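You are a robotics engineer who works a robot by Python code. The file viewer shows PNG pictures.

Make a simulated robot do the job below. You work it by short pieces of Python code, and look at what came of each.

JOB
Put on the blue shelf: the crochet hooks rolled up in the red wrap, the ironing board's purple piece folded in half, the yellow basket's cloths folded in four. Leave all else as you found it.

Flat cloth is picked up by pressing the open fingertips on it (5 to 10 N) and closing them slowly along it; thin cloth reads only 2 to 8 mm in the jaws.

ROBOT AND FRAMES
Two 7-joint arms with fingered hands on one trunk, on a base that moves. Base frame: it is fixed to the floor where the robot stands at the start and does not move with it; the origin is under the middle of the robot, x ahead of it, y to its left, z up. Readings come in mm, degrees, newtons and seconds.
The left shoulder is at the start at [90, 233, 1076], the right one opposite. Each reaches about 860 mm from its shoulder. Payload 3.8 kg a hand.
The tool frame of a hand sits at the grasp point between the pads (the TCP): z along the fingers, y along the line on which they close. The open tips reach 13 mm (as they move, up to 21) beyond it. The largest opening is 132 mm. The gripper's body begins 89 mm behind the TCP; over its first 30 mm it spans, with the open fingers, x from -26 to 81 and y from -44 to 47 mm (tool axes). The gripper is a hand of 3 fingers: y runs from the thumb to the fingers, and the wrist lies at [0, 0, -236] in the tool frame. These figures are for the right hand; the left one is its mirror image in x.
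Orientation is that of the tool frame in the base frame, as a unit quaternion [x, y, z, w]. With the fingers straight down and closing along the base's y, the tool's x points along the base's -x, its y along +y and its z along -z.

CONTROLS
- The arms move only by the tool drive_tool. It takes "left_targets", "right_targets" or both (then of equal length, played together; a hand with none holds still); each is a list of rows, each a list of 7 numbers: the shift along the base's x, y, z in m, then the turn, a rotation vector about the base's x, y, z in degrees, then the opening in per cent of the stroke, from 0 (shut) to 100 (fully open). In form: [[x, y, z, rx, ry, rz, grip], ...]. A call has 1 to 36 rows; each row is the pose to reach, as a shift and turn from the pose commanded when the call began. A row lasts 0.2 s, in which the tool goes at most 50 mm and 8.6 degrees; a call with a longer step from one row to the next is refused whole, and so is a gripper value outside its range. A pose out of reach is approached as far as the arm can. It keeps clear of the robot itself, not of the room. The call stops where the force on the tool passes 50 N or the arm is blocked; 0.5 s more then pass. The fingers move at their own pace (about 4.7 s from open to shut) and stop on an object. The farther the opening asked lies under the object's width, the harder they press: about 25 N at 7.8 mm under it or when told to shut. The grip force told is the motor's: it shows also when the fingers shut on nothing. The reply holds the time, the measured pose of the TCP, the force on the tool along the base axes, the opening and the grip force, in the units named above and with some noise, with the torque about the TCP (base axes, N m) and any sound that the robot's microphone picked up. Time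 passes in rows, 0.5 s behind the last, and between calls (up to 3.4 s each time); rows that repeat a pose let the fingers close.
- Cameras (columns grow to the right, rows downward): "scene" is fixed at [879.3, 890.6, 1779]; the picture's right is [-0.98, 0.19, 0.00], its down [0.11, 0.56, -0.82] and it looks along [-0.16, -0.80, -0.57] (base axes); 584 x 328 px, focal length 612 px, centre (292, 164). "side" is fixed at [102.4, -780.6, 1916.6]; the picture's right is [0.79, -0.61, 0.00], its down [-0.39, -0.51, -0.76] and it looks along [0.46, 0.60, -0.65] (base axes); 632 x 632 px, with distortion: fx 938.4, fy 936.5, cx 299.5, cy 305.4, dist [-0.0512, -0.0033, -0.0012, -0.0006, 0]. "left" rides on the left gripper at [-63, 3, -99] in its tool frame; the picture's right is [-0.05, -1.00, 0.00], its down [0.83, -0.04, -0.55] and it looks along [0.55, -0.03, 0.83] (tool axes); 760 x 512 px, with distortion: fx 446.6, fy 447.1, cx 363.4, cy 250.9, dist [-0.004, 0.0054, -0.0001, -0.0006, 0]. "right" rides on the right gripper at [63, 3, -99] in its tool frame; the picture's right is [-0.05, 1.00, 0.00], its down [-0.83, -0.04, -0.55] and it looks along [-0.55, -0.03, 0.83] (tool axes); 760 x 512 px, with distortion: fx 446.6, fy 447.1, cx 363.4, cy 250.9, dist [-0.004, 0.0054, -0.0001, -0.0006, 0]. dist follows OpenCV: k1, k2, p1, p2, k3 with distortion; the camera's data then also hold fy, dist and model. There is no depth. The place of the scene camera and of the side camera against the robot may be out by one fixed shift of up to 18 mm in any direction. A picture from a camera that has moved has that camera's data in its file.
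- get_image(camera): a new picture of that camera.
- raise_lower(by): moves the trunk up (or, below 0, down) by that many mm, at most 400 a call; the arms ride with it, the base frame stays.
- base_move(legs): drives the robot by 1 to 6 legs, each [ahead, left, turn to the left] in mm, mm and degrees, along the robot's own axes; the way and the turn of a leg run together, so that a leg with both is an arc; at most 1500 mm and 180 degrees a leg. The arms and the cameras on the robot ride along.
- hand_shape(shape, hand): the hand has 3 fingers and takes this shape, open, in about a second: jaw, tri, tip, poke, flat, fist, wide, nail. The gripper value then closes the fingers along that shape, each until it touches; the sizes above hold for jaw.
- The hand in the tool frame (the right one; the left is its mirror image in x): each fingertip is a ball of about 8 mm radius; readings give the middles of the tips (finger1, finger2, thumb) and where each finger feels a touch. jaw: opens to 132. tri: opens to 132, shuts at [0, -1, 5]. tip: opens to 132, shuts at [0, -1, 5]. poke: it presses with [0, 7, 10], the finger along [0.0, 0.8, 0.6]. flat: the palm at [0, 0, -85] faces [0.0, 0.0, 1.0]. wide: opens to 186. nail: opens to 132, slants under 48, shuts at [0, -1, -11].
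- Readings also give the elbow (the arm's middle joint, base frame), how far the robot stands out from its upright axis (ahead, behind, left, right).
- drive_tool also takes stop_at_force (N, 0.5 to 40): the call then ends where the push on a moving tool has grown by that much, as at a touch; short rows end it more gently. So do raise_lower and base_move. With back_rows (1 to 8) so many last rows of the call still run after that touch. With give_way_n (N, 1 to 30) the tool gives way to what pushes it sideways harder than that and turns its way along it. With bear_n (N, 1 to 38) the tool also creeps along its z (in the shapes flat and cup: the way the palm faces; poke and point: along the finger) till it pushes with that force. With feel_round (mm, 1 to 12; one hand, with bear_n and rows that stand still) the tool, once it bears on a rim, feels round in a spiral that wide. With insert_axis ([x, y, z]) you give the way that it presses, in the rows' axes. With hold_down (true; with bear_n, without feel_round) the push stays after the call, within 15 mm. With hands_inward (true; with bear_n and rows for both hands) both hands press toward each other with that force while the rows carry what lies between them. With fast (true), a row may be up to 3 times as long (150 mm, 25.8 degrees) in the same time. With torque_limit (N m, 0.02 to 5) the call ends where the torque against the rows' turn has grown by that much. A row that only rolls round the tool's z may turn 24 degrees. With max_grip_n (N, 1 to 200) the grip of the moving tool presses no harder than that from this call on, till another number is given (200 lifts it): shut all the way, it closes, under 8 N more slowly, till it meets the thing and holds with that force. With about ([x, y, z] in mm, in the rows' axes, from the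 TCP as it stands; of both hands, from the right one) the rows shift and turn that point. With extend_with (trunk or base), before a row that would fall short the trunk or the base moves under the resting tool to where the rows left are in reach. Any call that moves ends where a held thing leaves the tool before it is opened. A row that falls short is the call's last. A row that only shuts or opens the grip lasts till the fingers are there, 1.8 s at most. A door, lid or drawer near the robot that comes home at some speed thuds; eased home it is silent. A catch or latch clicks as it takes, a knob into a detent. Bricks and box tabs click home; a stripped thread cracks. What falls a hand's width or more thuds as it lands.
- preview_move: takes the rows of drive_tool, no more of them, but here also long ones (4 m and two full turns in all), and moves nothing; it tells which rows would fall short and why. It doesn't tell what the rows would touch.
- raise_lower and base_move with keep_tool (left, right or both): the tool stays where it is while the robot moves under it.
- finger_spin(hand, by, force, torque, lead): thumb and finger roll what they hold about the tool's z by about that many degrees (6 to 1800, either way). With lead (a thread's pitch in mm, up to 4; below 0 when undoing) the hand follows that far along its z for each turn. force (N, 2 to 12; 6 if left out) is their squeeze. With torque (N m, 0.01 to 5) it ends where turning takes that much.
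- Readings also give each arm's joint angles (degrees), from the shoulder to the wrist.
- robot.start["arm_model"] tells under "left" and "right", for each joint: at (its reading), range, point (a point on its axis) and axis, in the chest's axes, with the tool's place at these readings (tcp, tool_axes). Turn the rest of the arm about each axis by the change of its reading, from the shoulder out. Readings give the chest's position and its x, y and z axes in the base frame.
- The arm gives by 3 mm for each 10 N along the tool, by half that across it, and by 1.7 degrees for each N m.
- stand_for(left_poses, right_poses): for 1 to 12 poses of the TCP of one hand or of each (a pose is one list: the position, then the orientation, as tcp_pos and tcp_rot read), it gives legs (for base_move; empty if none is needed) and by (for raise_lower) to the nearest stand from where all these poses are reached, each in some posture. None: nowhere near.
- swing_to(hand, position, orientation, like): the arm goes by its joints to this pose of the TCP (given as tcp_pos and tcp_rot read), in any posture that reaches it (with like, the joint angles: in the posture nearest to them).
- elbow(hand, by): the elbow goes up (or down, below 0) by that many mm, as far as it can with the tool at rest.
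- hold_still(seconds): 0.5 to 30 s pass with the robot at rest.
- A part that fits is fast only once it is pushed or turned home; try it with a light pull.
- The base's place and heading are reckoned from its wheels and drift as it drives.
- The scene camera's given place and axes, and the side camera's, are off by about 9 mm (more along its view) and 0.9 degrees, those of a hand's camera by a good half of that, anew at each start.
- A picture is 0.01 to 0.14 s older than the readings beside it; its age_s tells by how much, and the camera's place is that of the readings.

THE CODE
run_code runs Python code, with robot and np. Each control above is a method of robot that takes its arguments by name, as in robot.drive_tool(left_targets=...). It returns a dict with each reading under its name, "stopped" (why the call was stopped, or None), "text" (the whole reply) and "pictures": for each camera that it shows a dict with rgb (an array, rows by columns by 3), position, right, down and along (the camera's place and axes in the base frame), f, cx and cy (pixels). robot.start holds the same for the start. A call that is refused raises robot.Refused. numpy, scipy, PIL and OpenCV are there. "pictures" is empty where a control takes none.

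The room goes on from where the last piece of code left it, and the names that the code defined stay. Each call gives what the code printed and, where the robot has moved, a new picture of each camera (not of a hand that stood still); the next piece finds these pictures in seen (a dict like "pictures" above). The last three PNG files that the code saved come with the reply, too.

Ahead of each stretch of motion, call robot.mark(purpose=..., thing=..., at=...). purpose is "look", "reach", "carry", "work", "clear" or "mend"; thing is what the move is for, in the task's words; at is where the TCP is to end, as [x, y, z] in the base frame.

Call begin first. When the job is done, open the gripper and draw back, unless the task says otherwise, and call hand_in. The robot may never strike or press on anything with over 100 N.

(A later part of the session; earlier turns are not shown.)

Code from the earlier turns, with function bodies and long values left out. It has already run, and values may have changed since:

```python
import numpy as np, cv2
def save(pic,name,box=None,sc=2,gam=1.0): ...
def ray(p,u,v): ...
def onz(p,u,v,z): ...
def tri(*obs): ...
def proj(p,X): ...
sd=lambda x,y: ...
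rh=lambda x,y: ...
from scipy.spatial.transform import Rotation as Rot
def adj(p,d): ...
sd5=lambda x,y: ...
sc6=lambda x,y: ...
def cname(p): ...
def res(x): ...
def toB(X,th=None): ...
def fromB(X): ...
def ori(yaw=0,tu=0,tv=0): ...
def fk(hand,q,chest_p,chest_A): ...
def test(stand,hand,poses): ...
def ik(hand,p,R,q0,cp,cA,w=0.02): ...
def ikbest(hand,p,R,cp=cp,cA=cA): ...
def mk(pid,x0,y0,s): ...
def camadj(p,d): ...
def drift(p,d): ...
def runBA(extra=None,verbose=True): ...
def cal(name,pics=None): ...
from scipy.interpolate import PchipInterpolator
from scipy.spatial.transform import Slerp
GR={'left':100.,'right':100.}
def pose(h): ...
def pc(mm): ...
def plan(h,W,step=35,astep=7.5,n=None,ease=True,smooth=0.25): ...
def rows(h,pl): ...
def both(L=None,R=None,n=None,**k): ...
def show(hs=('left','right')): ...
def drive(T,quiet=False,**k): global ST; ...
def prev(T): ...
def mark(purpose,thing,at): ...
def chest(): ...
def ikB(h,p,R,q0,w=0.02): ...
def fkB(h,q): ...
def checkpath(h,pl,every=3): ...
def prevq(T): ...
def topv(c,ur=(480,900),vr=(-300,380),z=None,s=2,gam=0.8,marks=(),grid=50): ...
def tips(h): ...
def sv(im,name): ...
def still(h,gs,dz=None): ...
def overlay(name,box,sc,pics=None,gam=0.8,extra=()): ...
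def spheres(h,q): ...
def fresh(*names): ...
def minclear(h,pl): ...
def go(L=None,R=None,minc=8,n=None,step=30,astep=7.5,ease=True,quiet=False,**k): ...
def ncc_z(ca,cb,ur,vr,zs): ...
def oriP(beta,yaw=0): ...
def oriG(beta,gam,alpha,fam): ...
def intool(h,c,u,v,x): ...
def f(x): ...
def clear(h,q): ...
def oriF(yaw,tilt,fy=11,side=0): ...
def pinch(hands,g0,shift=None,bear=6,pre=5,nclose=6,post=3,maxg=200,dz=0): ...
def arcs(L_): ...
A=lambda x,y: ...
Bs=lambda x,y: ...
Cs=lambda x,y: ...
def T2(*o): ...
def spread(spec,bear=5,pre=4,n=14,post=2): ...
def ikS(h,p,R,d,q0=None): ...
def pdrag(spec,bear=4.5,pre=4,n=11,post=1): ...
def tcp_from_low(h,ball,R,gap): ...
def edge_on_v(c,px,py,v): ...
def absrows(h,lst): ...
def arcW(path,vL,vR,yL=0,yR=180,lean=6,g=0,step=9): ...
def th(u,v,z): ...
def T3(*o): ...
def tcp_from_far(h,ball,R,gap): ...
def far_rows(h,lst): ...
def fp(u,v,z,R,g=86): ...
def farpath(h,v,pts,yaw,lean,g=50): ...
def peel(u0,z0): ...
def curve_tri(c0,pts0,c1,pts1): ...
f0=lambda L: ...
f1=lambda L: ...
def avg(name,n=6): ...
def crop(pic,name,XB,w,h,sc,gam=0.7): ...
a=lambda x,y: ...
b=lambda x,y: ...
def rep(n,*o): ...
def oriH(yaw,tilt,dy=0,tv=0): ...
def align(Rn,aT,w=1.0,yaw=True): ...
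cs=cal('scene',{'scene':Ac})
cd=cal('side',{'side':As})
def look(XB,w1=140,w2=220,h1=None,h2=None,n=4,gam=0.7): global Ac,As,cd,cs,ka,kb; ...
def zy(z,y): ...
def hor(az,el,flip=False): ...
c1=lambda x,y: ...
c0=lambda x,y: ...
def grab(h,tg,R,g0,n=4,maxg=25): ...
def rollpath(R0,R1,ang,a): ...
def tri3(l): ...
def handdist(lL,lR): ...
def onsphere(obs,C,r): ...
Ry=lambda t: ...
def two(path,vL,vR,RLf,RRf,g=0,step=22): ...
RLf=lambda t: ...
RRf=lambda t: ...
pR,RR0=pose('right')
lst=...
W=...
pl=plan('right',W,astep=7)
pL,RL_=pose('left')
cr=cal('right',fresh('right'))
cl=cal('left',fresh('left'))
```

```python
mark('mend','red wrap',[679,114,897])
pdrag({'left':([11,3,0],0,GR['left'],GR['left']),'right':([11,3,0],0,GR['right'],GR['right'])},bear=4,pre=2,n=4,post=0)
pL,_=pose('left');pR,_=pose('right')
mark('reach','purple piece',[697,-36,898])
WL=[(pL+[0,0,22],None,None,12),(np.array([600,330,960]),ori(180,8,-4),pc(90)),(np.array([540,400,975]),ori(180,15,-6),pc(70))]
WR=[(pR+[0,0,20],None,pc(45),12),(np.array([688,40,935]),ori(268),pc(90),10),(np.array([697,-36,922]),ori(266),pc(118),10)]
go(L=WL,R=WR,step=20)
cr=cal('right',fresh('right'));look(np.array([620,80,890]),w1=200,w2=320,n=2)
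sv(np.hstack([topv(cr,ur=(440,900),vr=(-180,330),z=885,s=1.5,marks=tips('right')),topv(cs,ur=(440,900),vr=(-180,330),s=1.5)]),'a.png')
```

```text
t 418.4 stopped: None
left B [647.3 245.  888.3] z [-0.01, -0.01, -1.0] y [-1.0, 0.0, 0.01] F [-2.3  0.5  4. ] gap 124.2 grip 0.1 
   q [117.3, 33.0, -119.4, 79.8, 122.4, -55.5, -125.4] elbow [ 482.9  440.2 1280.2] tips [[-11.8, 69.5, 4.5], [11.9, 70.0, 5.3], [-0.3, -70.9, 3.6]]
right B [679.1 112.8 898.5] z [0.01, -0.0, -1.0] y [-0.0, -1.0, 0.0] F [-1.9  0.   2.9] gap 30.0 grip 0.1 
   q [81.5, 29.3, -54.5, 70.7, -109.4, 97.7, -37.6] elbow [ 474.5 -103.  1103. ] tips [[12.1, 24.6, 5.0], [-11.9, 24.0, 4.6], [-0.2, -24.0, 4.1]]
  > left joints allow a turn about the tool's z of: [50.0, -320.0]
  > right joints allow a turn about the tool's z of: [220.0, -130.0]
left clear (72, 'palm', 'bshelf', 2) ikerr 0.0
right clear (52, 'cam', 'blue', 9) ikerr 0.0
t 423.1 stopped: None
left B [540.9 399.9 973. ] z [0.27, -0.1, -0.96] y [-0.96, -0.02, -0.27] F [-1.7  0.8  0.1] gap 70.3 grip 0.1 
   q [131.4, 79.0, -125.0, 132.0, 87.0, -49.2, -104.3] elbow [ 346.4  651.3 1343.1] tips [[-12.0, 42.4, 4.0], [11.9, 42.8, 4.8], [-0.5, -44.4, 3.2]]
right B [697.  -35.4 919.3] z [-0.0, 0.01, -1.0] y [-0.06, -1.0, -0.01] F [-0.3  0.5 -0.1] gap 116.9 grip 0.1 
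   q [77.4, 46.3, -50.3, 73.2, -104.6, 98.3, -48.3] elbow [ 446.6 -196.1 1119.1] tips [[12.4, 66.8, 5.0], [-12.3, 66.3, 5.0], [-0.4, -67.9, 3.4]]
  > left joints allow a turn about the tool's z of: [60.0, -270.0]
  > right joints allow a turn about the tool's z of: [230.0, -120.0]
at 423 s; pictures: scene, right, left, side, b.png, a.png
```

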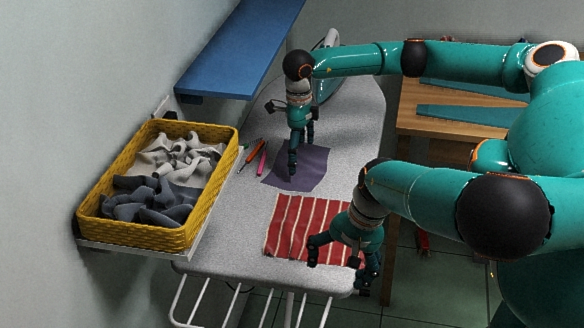

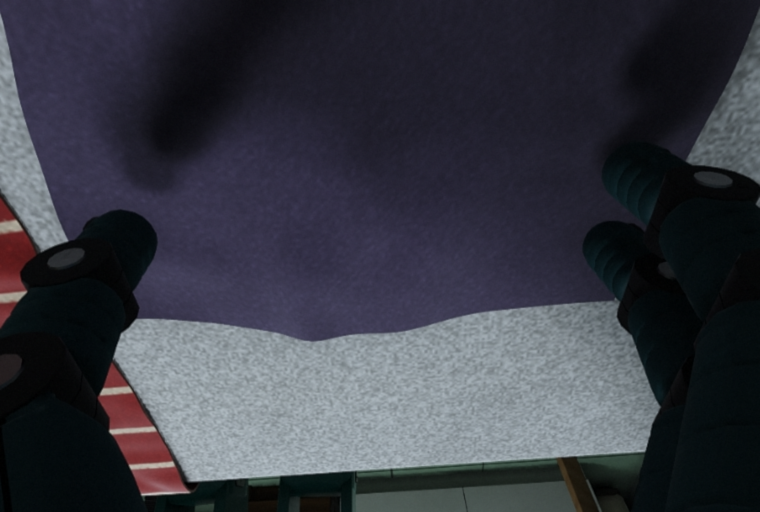

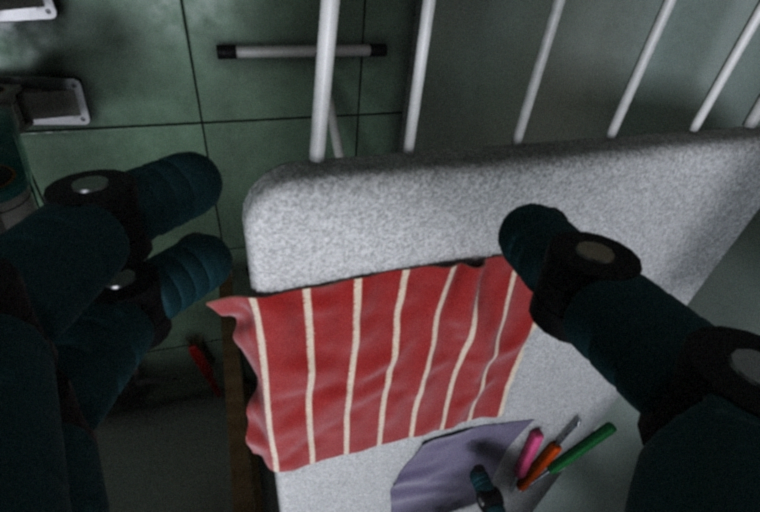

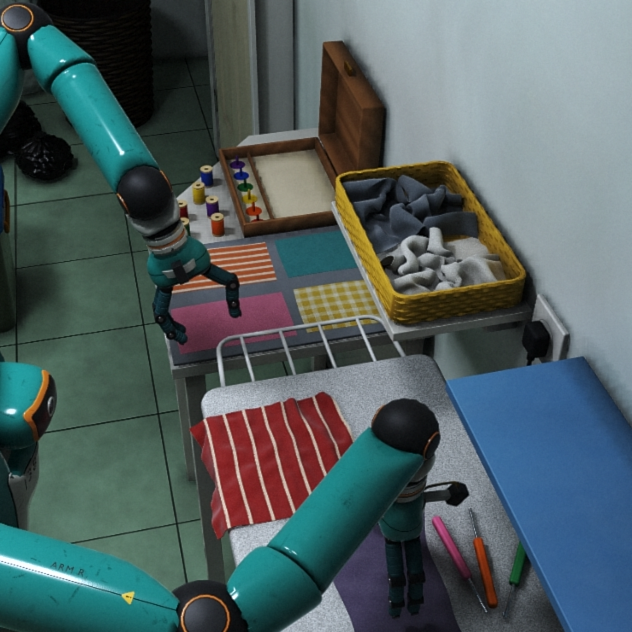

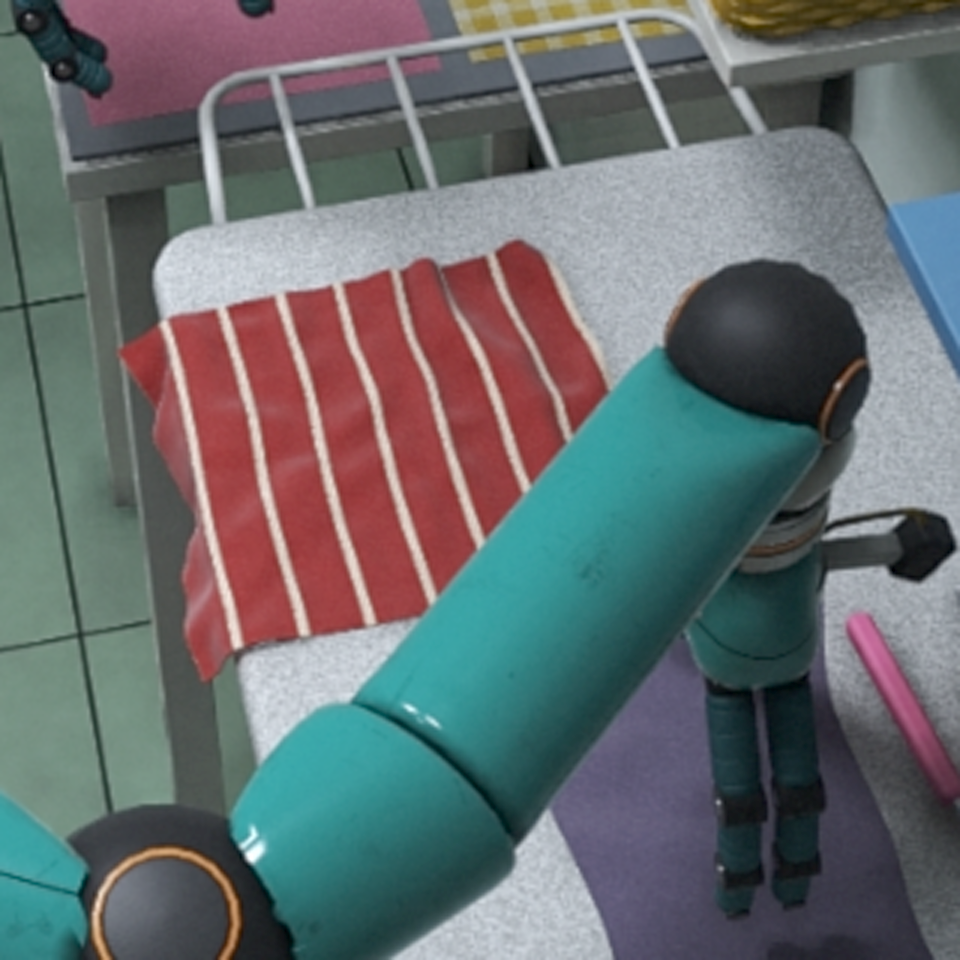

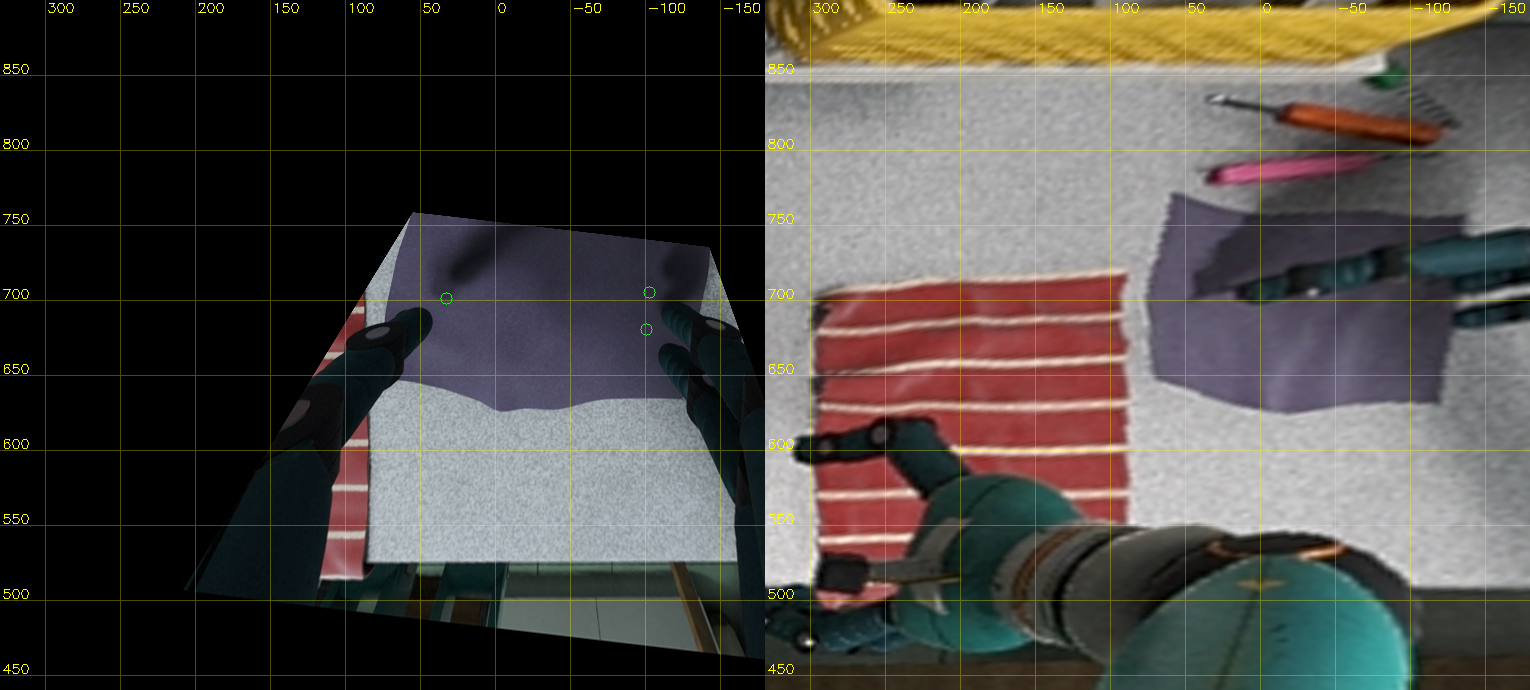

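```python
mark('carry','purple piece',[593,-195,897])
go(R=[(np.array([696,-24,908]),None,pc(102),4),(np.array([696,-22,902]),None,pc(100),4)],ease=False,quiet=True)
p,R=pose('right');n=22
vv=np.ones(n);vv[[0,-1]]=0.45;vv[[1,-2]]=0.85;aa=np.cumsum(vv)/vv.sum()
PP=PchipInterpolator([0,0.3,0.65,1],[[0,0,0],[-48,-36,0],[-85,-105,0],[593-p[0],-195-p[1],0]])
YY=PchipInterpolator([0,0.18,0.9,1],[0,-3,-81,-83])
rw=[[0,0,0,0,0,0,pc(100)]]*4+[[float(x) for x in fromB(PP(a_))/1000]+[0,0,float(YY(a_)),pc(100)] for a_ in aa]
print(robot.preview_move(right_targets=rw)['text'][:80])
drive({'right_targets':rw},bear_n=3.5)
cr=cal('right',fresh('right'));look(np.array([620,-150,890]),w1=160,w2=320,n=2)
sv(np.hstack([topv(cr,ur=(440,900),vr=(-330,100),z=885,s=1.5,marks=tips('right')),topv(cs,ur=(440,900),vr=(-330,100),s=1.5)]),'b.png')
```

```text
every row is in reach
right fingertips at the last pose, as now bent (base frame
t 430.5 stopped: None
right B [ 592.7 -194.6  897.5] z [0.0, 0.0, -1.0] y [-1.0, -0.05, -0.0] F [0.4 2.  3.3] gap 100.3 grip 0.0 
   q [53.0, 72.0, -36.6, 96.4, -99.7, 94.1, 28.2] elbow [ 322.6 -324.5 1116.1] tips [[11.8, 58.1, 5.4], [-12.6, 58.3, 5.9], [0.2, -58.0, 4.3]]
  > right joints allow a turn about the tool's z of: [150.0, -200.0]
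at 430 s; pictures: scene, right, side, a.png, b.png
```

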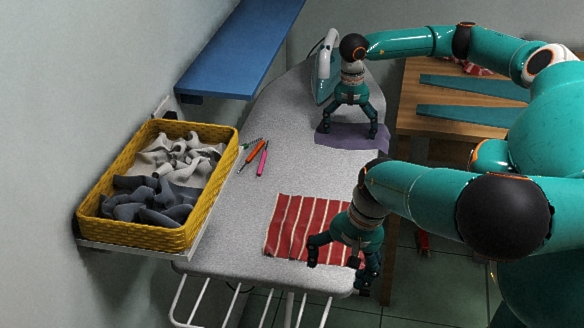

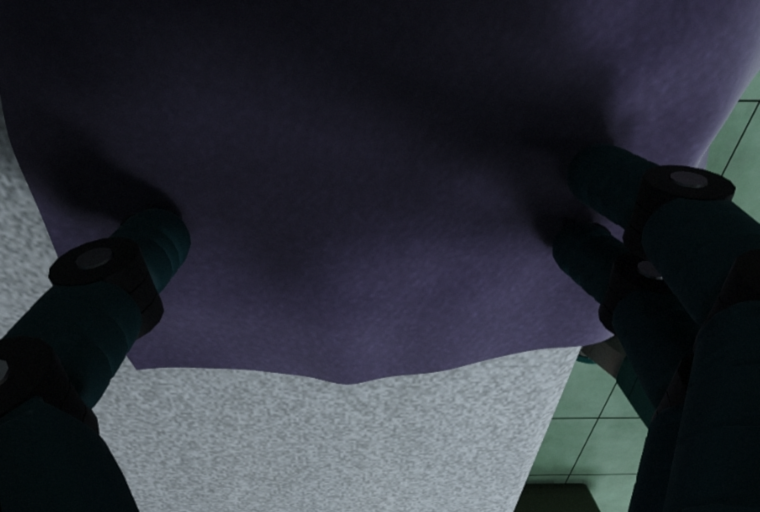

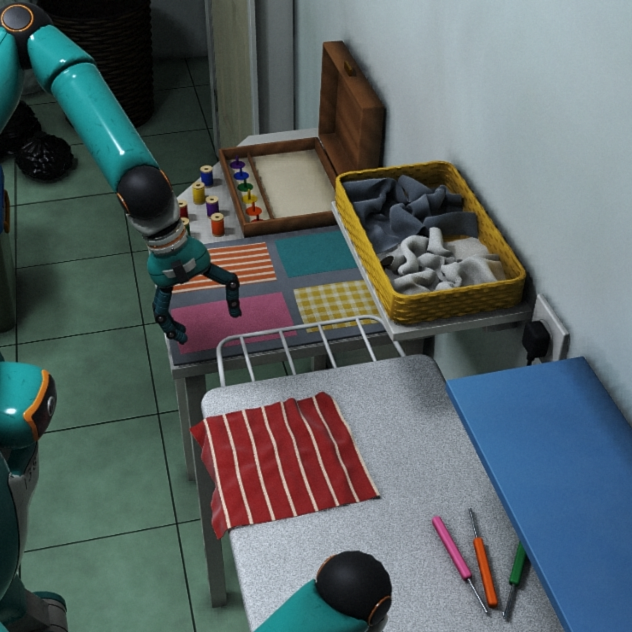

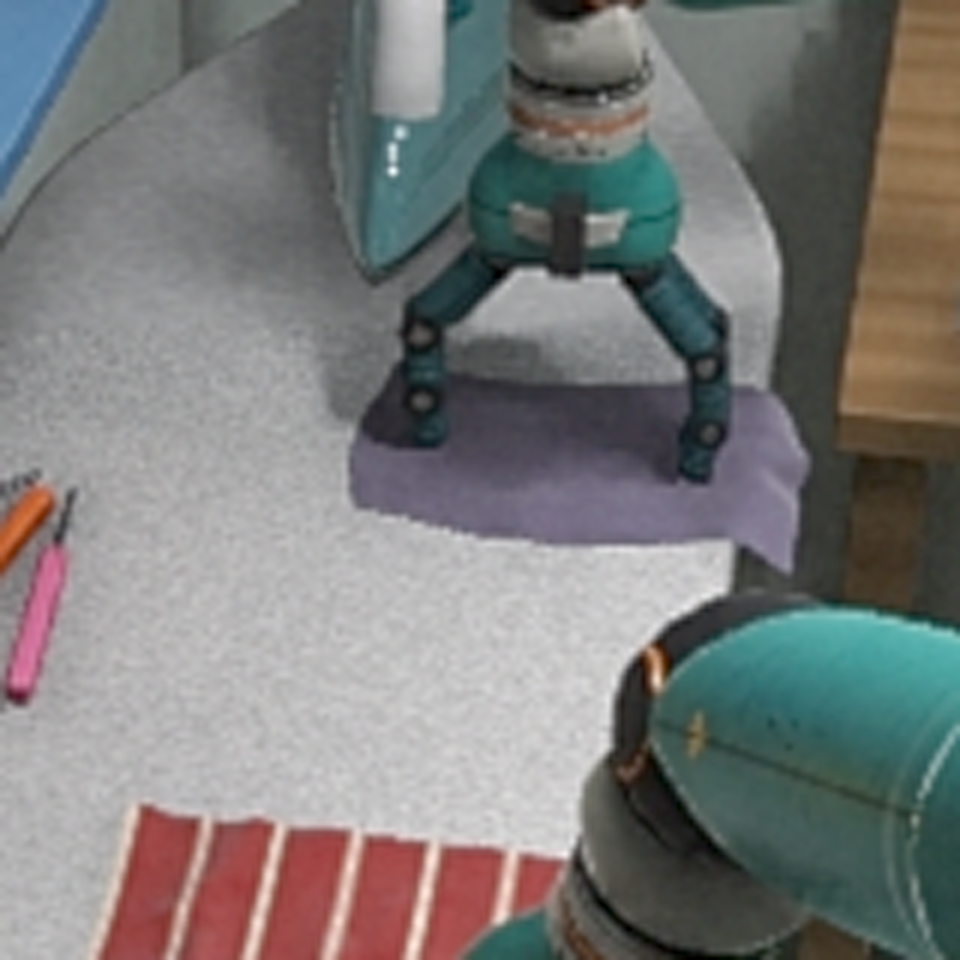

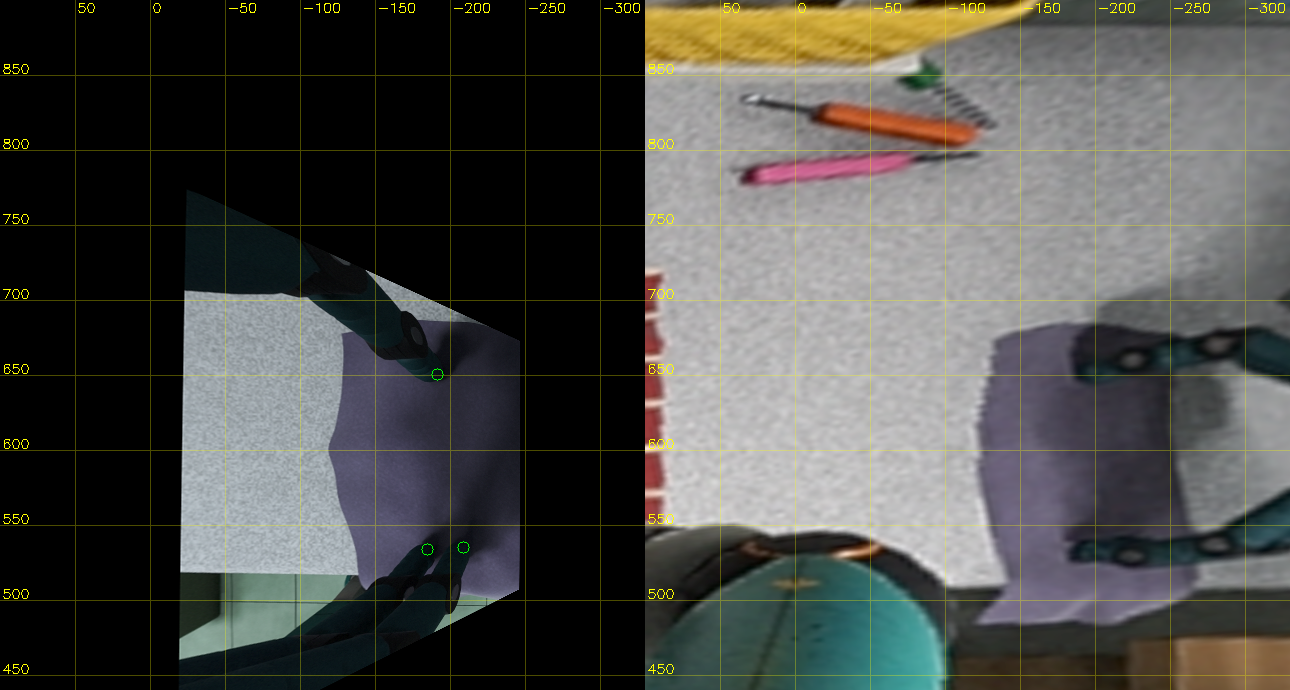

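```python
def rake(az,tilt,c,z,gap=30):
    """right hand; lower finger and thumb balls level on a line of azimuth az through c (u,v) at height z; returns (tcp,R)"""
    a_=gap/2+8.3
    f=np.array([-12,a_,5.]);t=np.array([0,-a_-0.7,4.2]);w=(f-t)/np.linalg.norm(f-t)
    d=-np.array([np.cos(np.radians(az)),np.sin(np.radians(az)),0]);n_=np.array([-d[1],d[0],0.])
    if n_[0]<0:n_=-n_
    zz=n_*np.sin(np.radians(tilt))+np.array([0,0,-np.cos(np.radians(tilt))])
    R,_=Rot.align_vectors([d,zz],[w,[0,0,1]],weights=[100,1])
    return np.array([c[0],c[1],z])-R.apply((f+t)/2),R
c0=np.array([865,-47])+22*np.array([0.84,-0.545])
pA,RA=rake(57,46,c0,916);print(pA,RA.as_matrix().round(2))
p,R=pose('right')
W=[(p+[0,0,24],None,pc(90),14),(np.array([660,-140,945]),Slerp([0,1],Rot.concatenate([R,RA]))(0.45),pc(60)),(np.array([770,-85,935]),Slerp([0,1],Rot.concatenate([R,RA]))(0.9),pc(36)),(pA,RA,pc(30),18)]
mark('mend','crochet hooks',pA)
go(R=W,step=22,astep=6)
cr=cal('right',fresh('right'))
sv(topv(cr,ur=(760,930),vr=(-150,70),z=890,s=4,marks=tips('right'),grid=20,gam=0.6),'a.png');print(tips('right'))
```

```text
[884.8 -58.4 923.4] [[ 0.7 -0.4  0.6]
 [-0.2 -0.9 -0.4]
 [ 0.7  0.2 -0.7]]
right clear (4, 'fore', 'blue', 21) ikerr 0.0
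Traceback (most recent call last):
  File "code177", line 15, in <module>
    go(R=W,step=22,astep=6)
    ~~^^^^^^^^^^^^^^^^^^^^^
  File "code25", line 14, in go
    if c[0]<minc: raise RuntimeError(f'clearance {h} {c}')
                  ^^^^^^^^^^^^^^^^^^^^^^^^^^^^^^^^^^^^^^^^
RuntimeError: clearance right (4, 'fore', 'blue', 21)
at 430 s; pictures: none, as the robot has not moved
```

```python
pA,RA=rake(57,52,c0,914)
W=[(p+[0,0,24],None,pc(90),14),(np.array([660,-140,945]),Slerp([0,1],Rot.concatenate([R,RA]))(0.45),pc(60)),(np.array([770,-85,932]),Slerp([0,1],Rot.concatenate([R,RA]))(0.9),pc(36)),(pA,RA,pc(30),18)]
mark('mend','crochet hooks',pA)
go(R=W,step=22,astep=6,minc=14)
cr=cal('right',fresh('right'))
sv(topv(cr,ur=(760,930),vr=(-150,70),z=890,s=4,marks=tips('right'),grid=20,gam=0.6),'a.png');print(tips('right'))
```

```text
right clear (27, 'fore', 'blue', 22) ikerr 0.0
t 436.2 stopped: None
right B [884.9 -58.9 919.6] z [0.66, -0.44, -0.62] y [-0.41, -0.89, 0.2] F [-0.4  0.6 -0.5] gap 31.1 grip 0.1 
   q [87.0, 31.8, -77.3, 51.6, -145.9, 67.5, -17.6] elbow [ 479.3 -106.3 1126.9] tips [[12.1, 23.1, 5.3], [-12.4, 22.9, 5.0], [0.2, -24.9, 3.9]]
  > right joints allow a turn about the tool's z of: [200.0, -170.0]
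[[886.7 -83.3 930.1]
 [871.  -80.  911.6]
 [897.7 -38.4 912.4]]
at 436 s; pictures: scene, right, side, a.png
```

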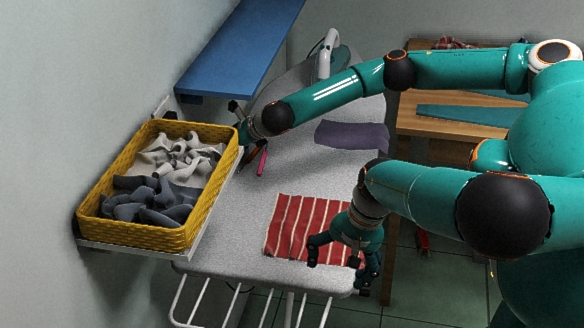

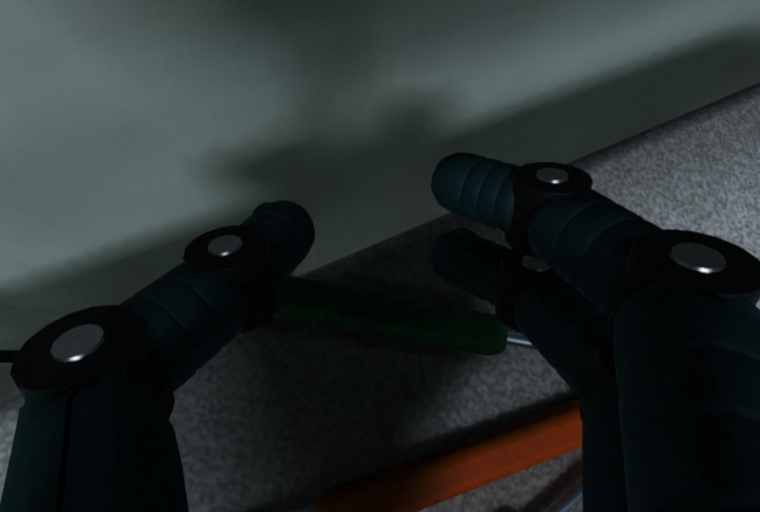

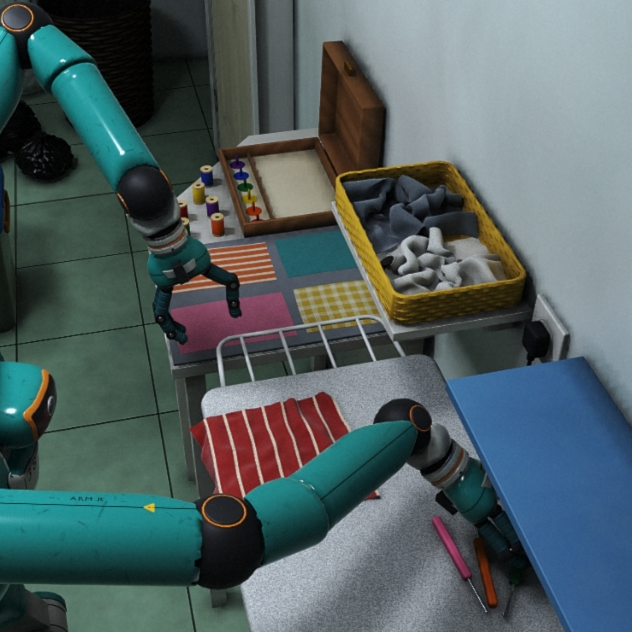

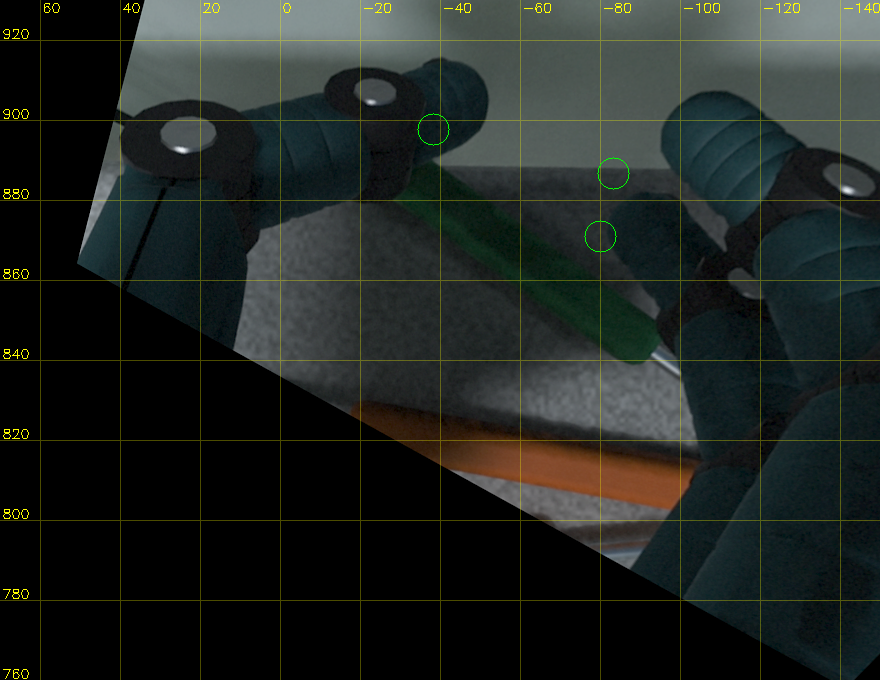

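```python
c1=np.array([884.3,-59.2])+7*np.array([0.834,-0.552])
p1,R1=rake(56.5,49,c1,905);p2,R2=rake(56.5,48,c1,884)
go(R=[(p1,R1,None,6),(p2,R2,None,4)],ease=False,stop_at_force=1.8,minc=10)
print(tips('right'))
cr=cal('right',fresh('right'))
sv(topv(cr,ur=(760,930),vr=(-150,70),z=890,s=4,marks=tips('right'),grid=20,gam=0.5),'a.png')
```

```text
right clear (16, 'fore', 'blue', 1) ikerr 0.0
t 437.9 stopped: stopped in row 5 (right hand): the force on the tool changed by as much as was asked; the commanded pose now lies on the row's line, as far along as the tool got
right B [891.1 -62.8 904.5] z [0.61, -0.43, -0.66] y [-0.41, -0.89, 0.2] F [0.3 0.6 0.4] gap 30.9 grip 0.0 
   q [87.1, 28.0, -76.3, 42.5, -142.3, 64.6, -22.4] elbow [ 481.  -86. 1121.] tips [[12.1, 23.1, 5.3], [-12.4, 22.9, 5.0], [-0.1, -23.6, 3.5]]
  > right_touch: [-, -, [-8.1, -31.8, -5.4]]
  > right joints allow a turn about the tool's z of: [200.0, -160.0]
  > stopped in row 5 (right hand): the force on the tool changed by as much as was asked; the commanded pose now lies on the row's line, as far along as the tool got
[[893.  -87.5 914.4]
 [876.4 -83.5 896.8]
 [902.9 -43.3 897.4]]
at 438 s; pictures: scene, right, side, a.png
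```

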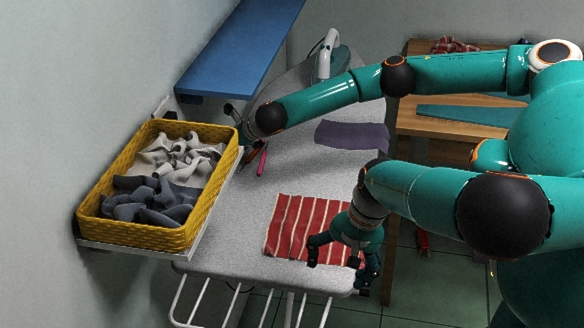

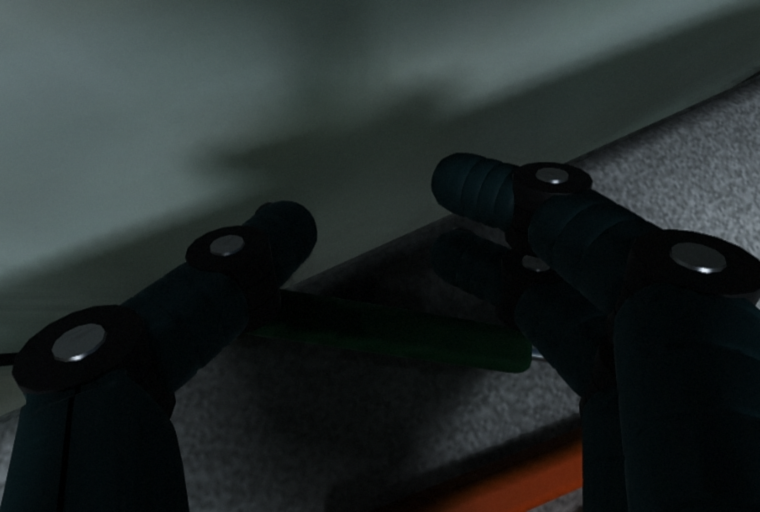

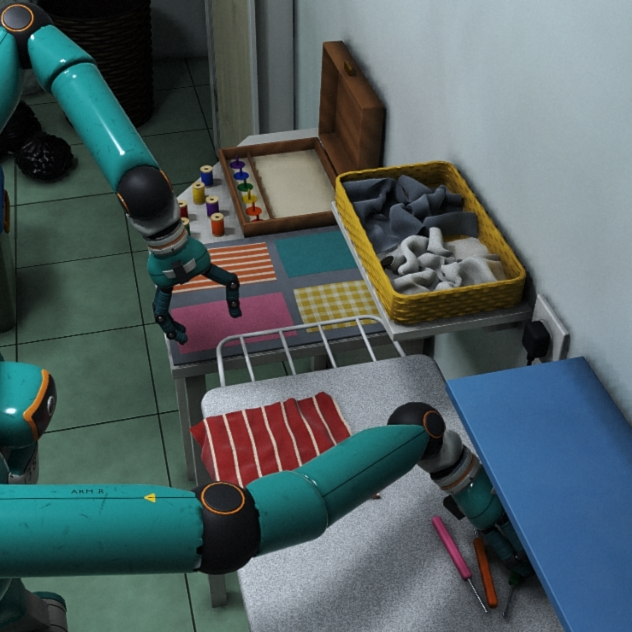

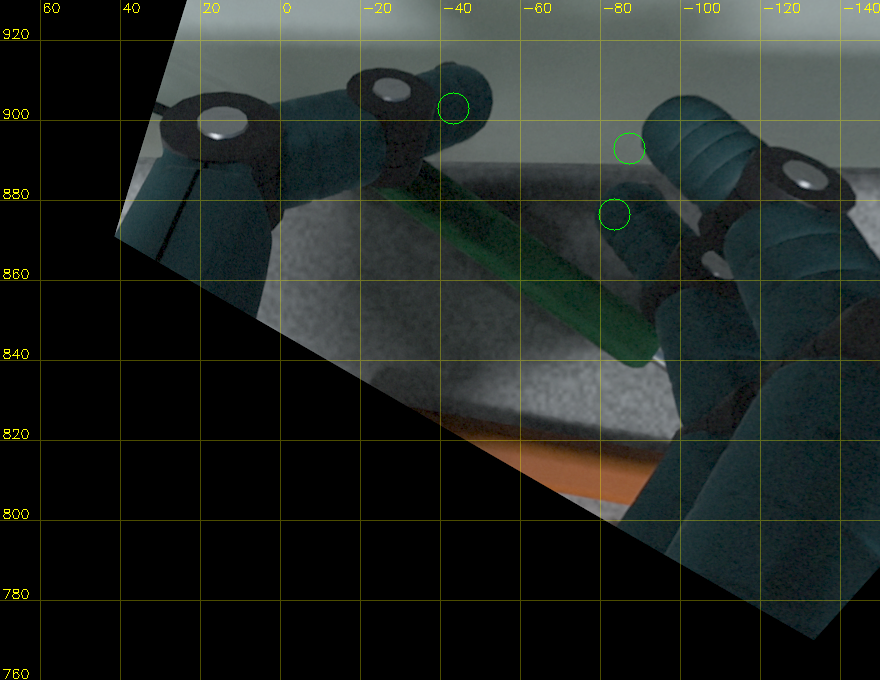

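```python
mark('mend','crochet hooks',[742,-28,898])
path=[((871,-53),60,897,47),((856,-42),72,894.8,44),((843,-36),81,894,40),((822,-31),87,893.8,35)]
W=[rake(az,t,c,z)+(None,7) for c,az,z,t in path]
go(R=W,astep=4,minc=8)
print(tips('right'))
cr=cal('right',fresh('right'))
sv(topv(cr,ur=(740,900),vr=(-150,70),z=892,s=4,marks=tips('right'),grid=20,gam=0.5),'a.png')
```

```text
right clear (22, 'fore', 'blue', 0) ikerr 0.0
t 441.0 stopped: None
right B [824.3 -29.5 903.2] z [0.57, -0.04, -0.82] y [0.15, -0.98, 0.15] F [1.7 0.  4.1] gap 30.4 grip 0.0 
   q [83.6, 48.3, -73.7, 73.7, -122.3, 58.7, -49.0] elbow [ 451.6 -195.1 1144.1] tips [[12.1, 23.1, 5.3], [-12.4, 22.9, 5.0], [-0.1, -23.6, 3.5]]
  > right_touch: [-, -, [-5.2, -26.8, 14.3]]
  > right joints allow a turn about the tool's z of: [250.0, -130.0]
[[840.5 -49.8 909. ]
 [820.5 -54.6 895.6]
 [822.7  -6.6 896.8]]
at 441 s; pictures: scene, right, side, a.png
```

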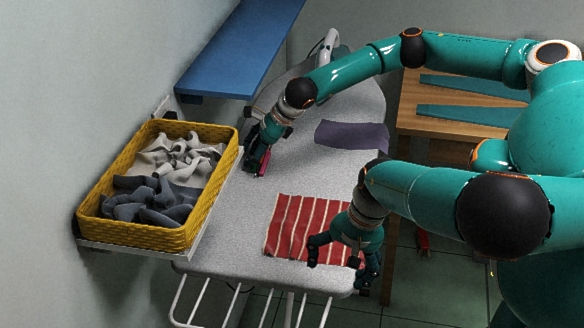

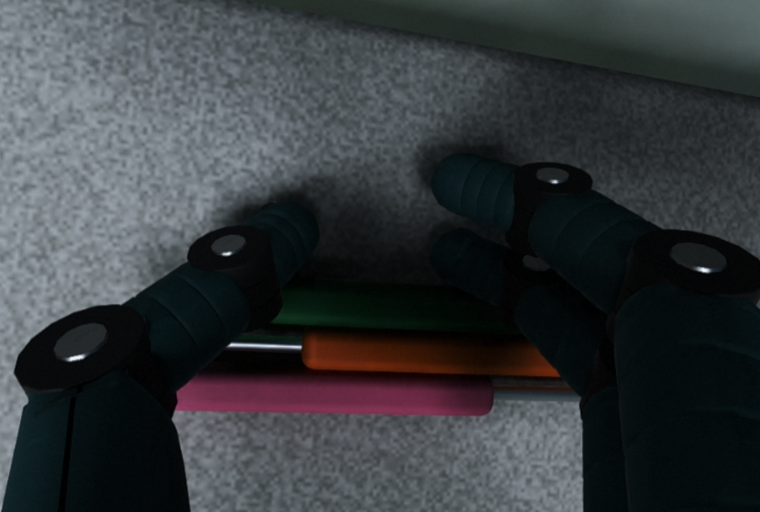

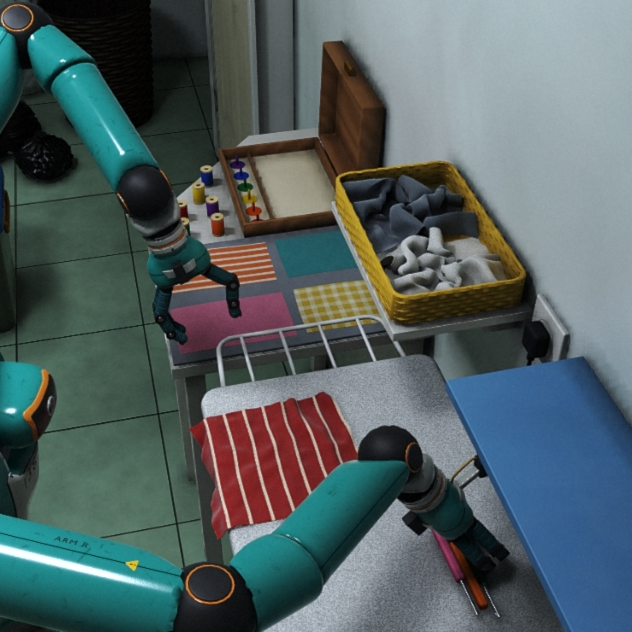

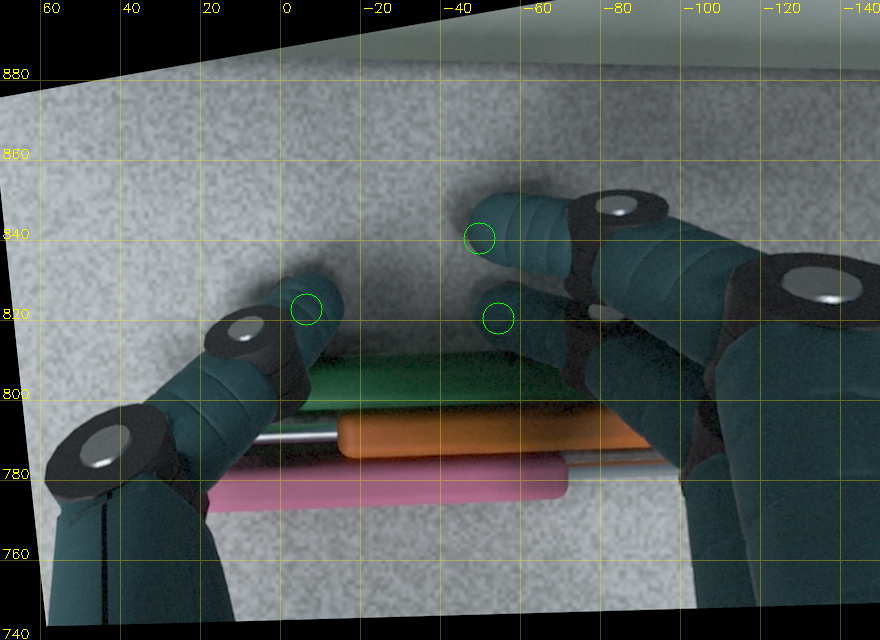

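```python
path=[((805,-29),89,896.8,30),((772,-28),90,896,21),((742,-28),90,895.3,13)]
W=[rake(az,t,c,z)+(None,10) for c,az,z,t in path]
go(R=W,astep=4,minc=8)
print(tips('right'))
cr=cal('right',fresh('right'))
sv(topv(cr,ur=(660,800),vr=(-150,70),z=895,s=4,marks=tips('right'),grid=20,gam=0.5),'a.png')
```

```text
right clear (47, 'hand', 'blue', 2) ikerr 0.0
t 443.5 stopped: None
right B [746.1 -27.2 899. ] z [0.22, -0.02, -0.97] y [0.23, -0.97, 0.08] F [-0.1  0.8  0.2] gap 27.9 grip 0.0 
   q [86.2, 49.3, -72.4, 73.8, -101.9, 75.9, -60.6] elbow [ 452.6 -195.3 1160.1] tips [[12.4, 18.7, 4.1], [-12.1, 19.0, 4.5], [0.8, -18.9, 2.7]]
  > right_touch: [-, -, [-4.7, -21.8, 13.1]]
  > right joints allow a turn about the tool's z of: [240.0, -110.0]
[[763.  -42.4 899. ]
 [740.  -48.7 893.5]
 [743.   -8.8 895.1]]
at 443 s; pictures: scene, right, side, a.png
```

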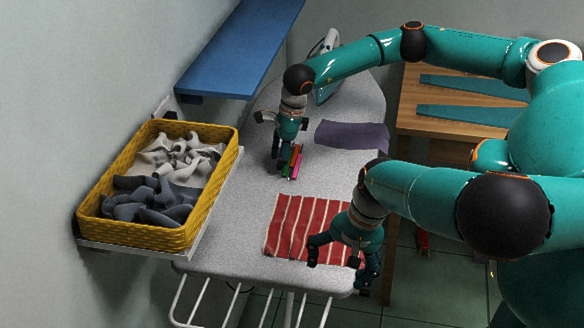

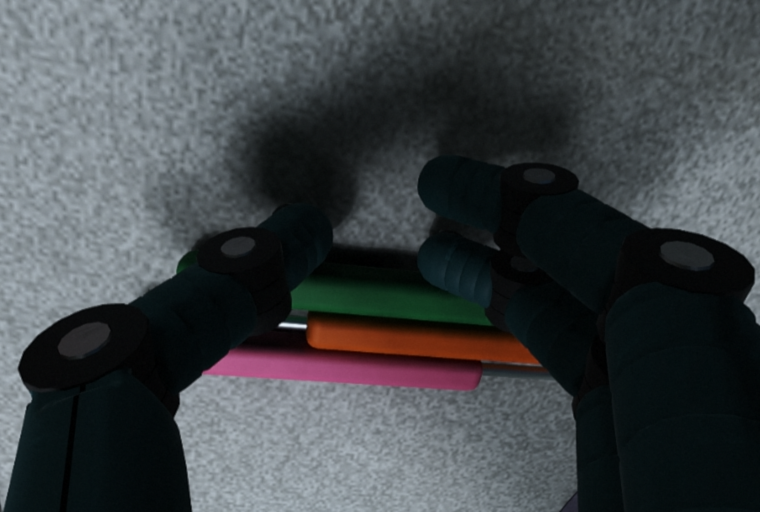

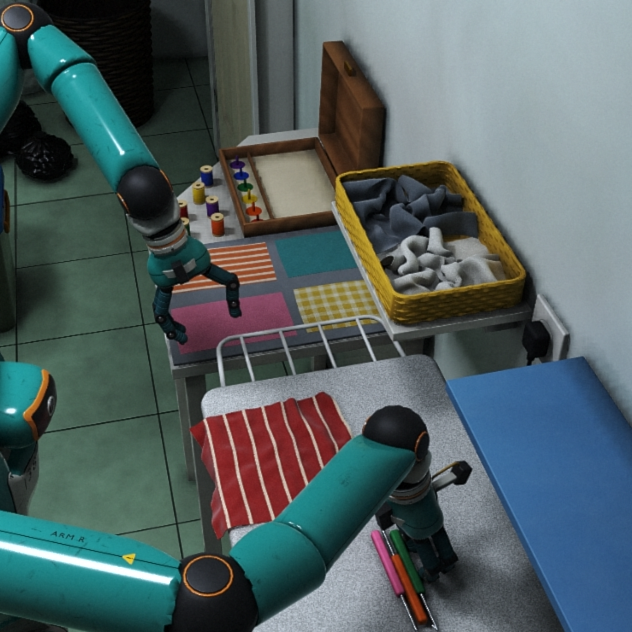

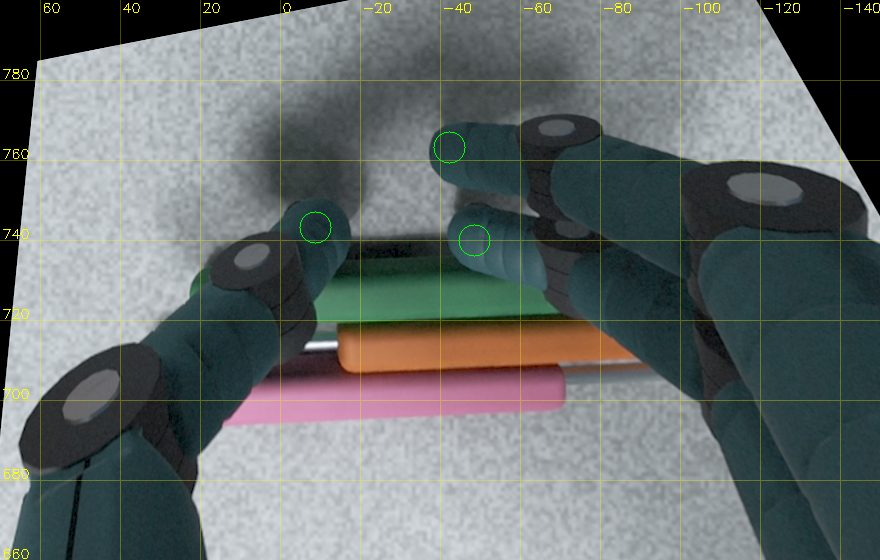

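```python
p,R=pose('right')
mark('reach','crochet hooks',[715,-43,890])
go(R=[(p+[4,0,12],None,None,8),(p+[-4,-3,36],ori(250,6),None,14)],quiet=True)
ST=dict(robot.hand_shape(shape='nail',hand='right'));GR['right']=100
go(R=[(np.array([715.5,-43,918]),ori(178),pc(48))],n=16)
cr=cal('right',fresh('right'))
sv(topv(cr,ur=(660,780),vr=(-130,50),z=895,s=6,marks=tips('right'),grid=20,gam=0.5),'a.png');print(tips('right'))
```

```text
right clear (26, 'hand', 'blue', 0) ikerr 0.0
t 450.3 stopped: None
right B [714.8 -42.7 917.7] z [0.0, -0.0, -1.0] y [-1.0, 0.04, -0.0] F [-0.3  0.3 -0.3] gap 48.8 grip 0.0 
   q [86.5, 48.5, -67.7, 67.2, -93.6, 88.7, 37.7] elbow [ 455.3 -191.3 1162.2] tips [[12.4, 31.0, -11.1], [-12.2, 31.0, -11.1], [0.7, -34.1, -8.9]]
  > right joints allow a turn about the tool's z of: [130.0, -210.0]
[[683.4 -53.9 928.7]
 [684.3 -29.3 928.7]
 [748.9 -44.6 926.7]]
at 450 s; pictures: scene, right, side, a.png
```

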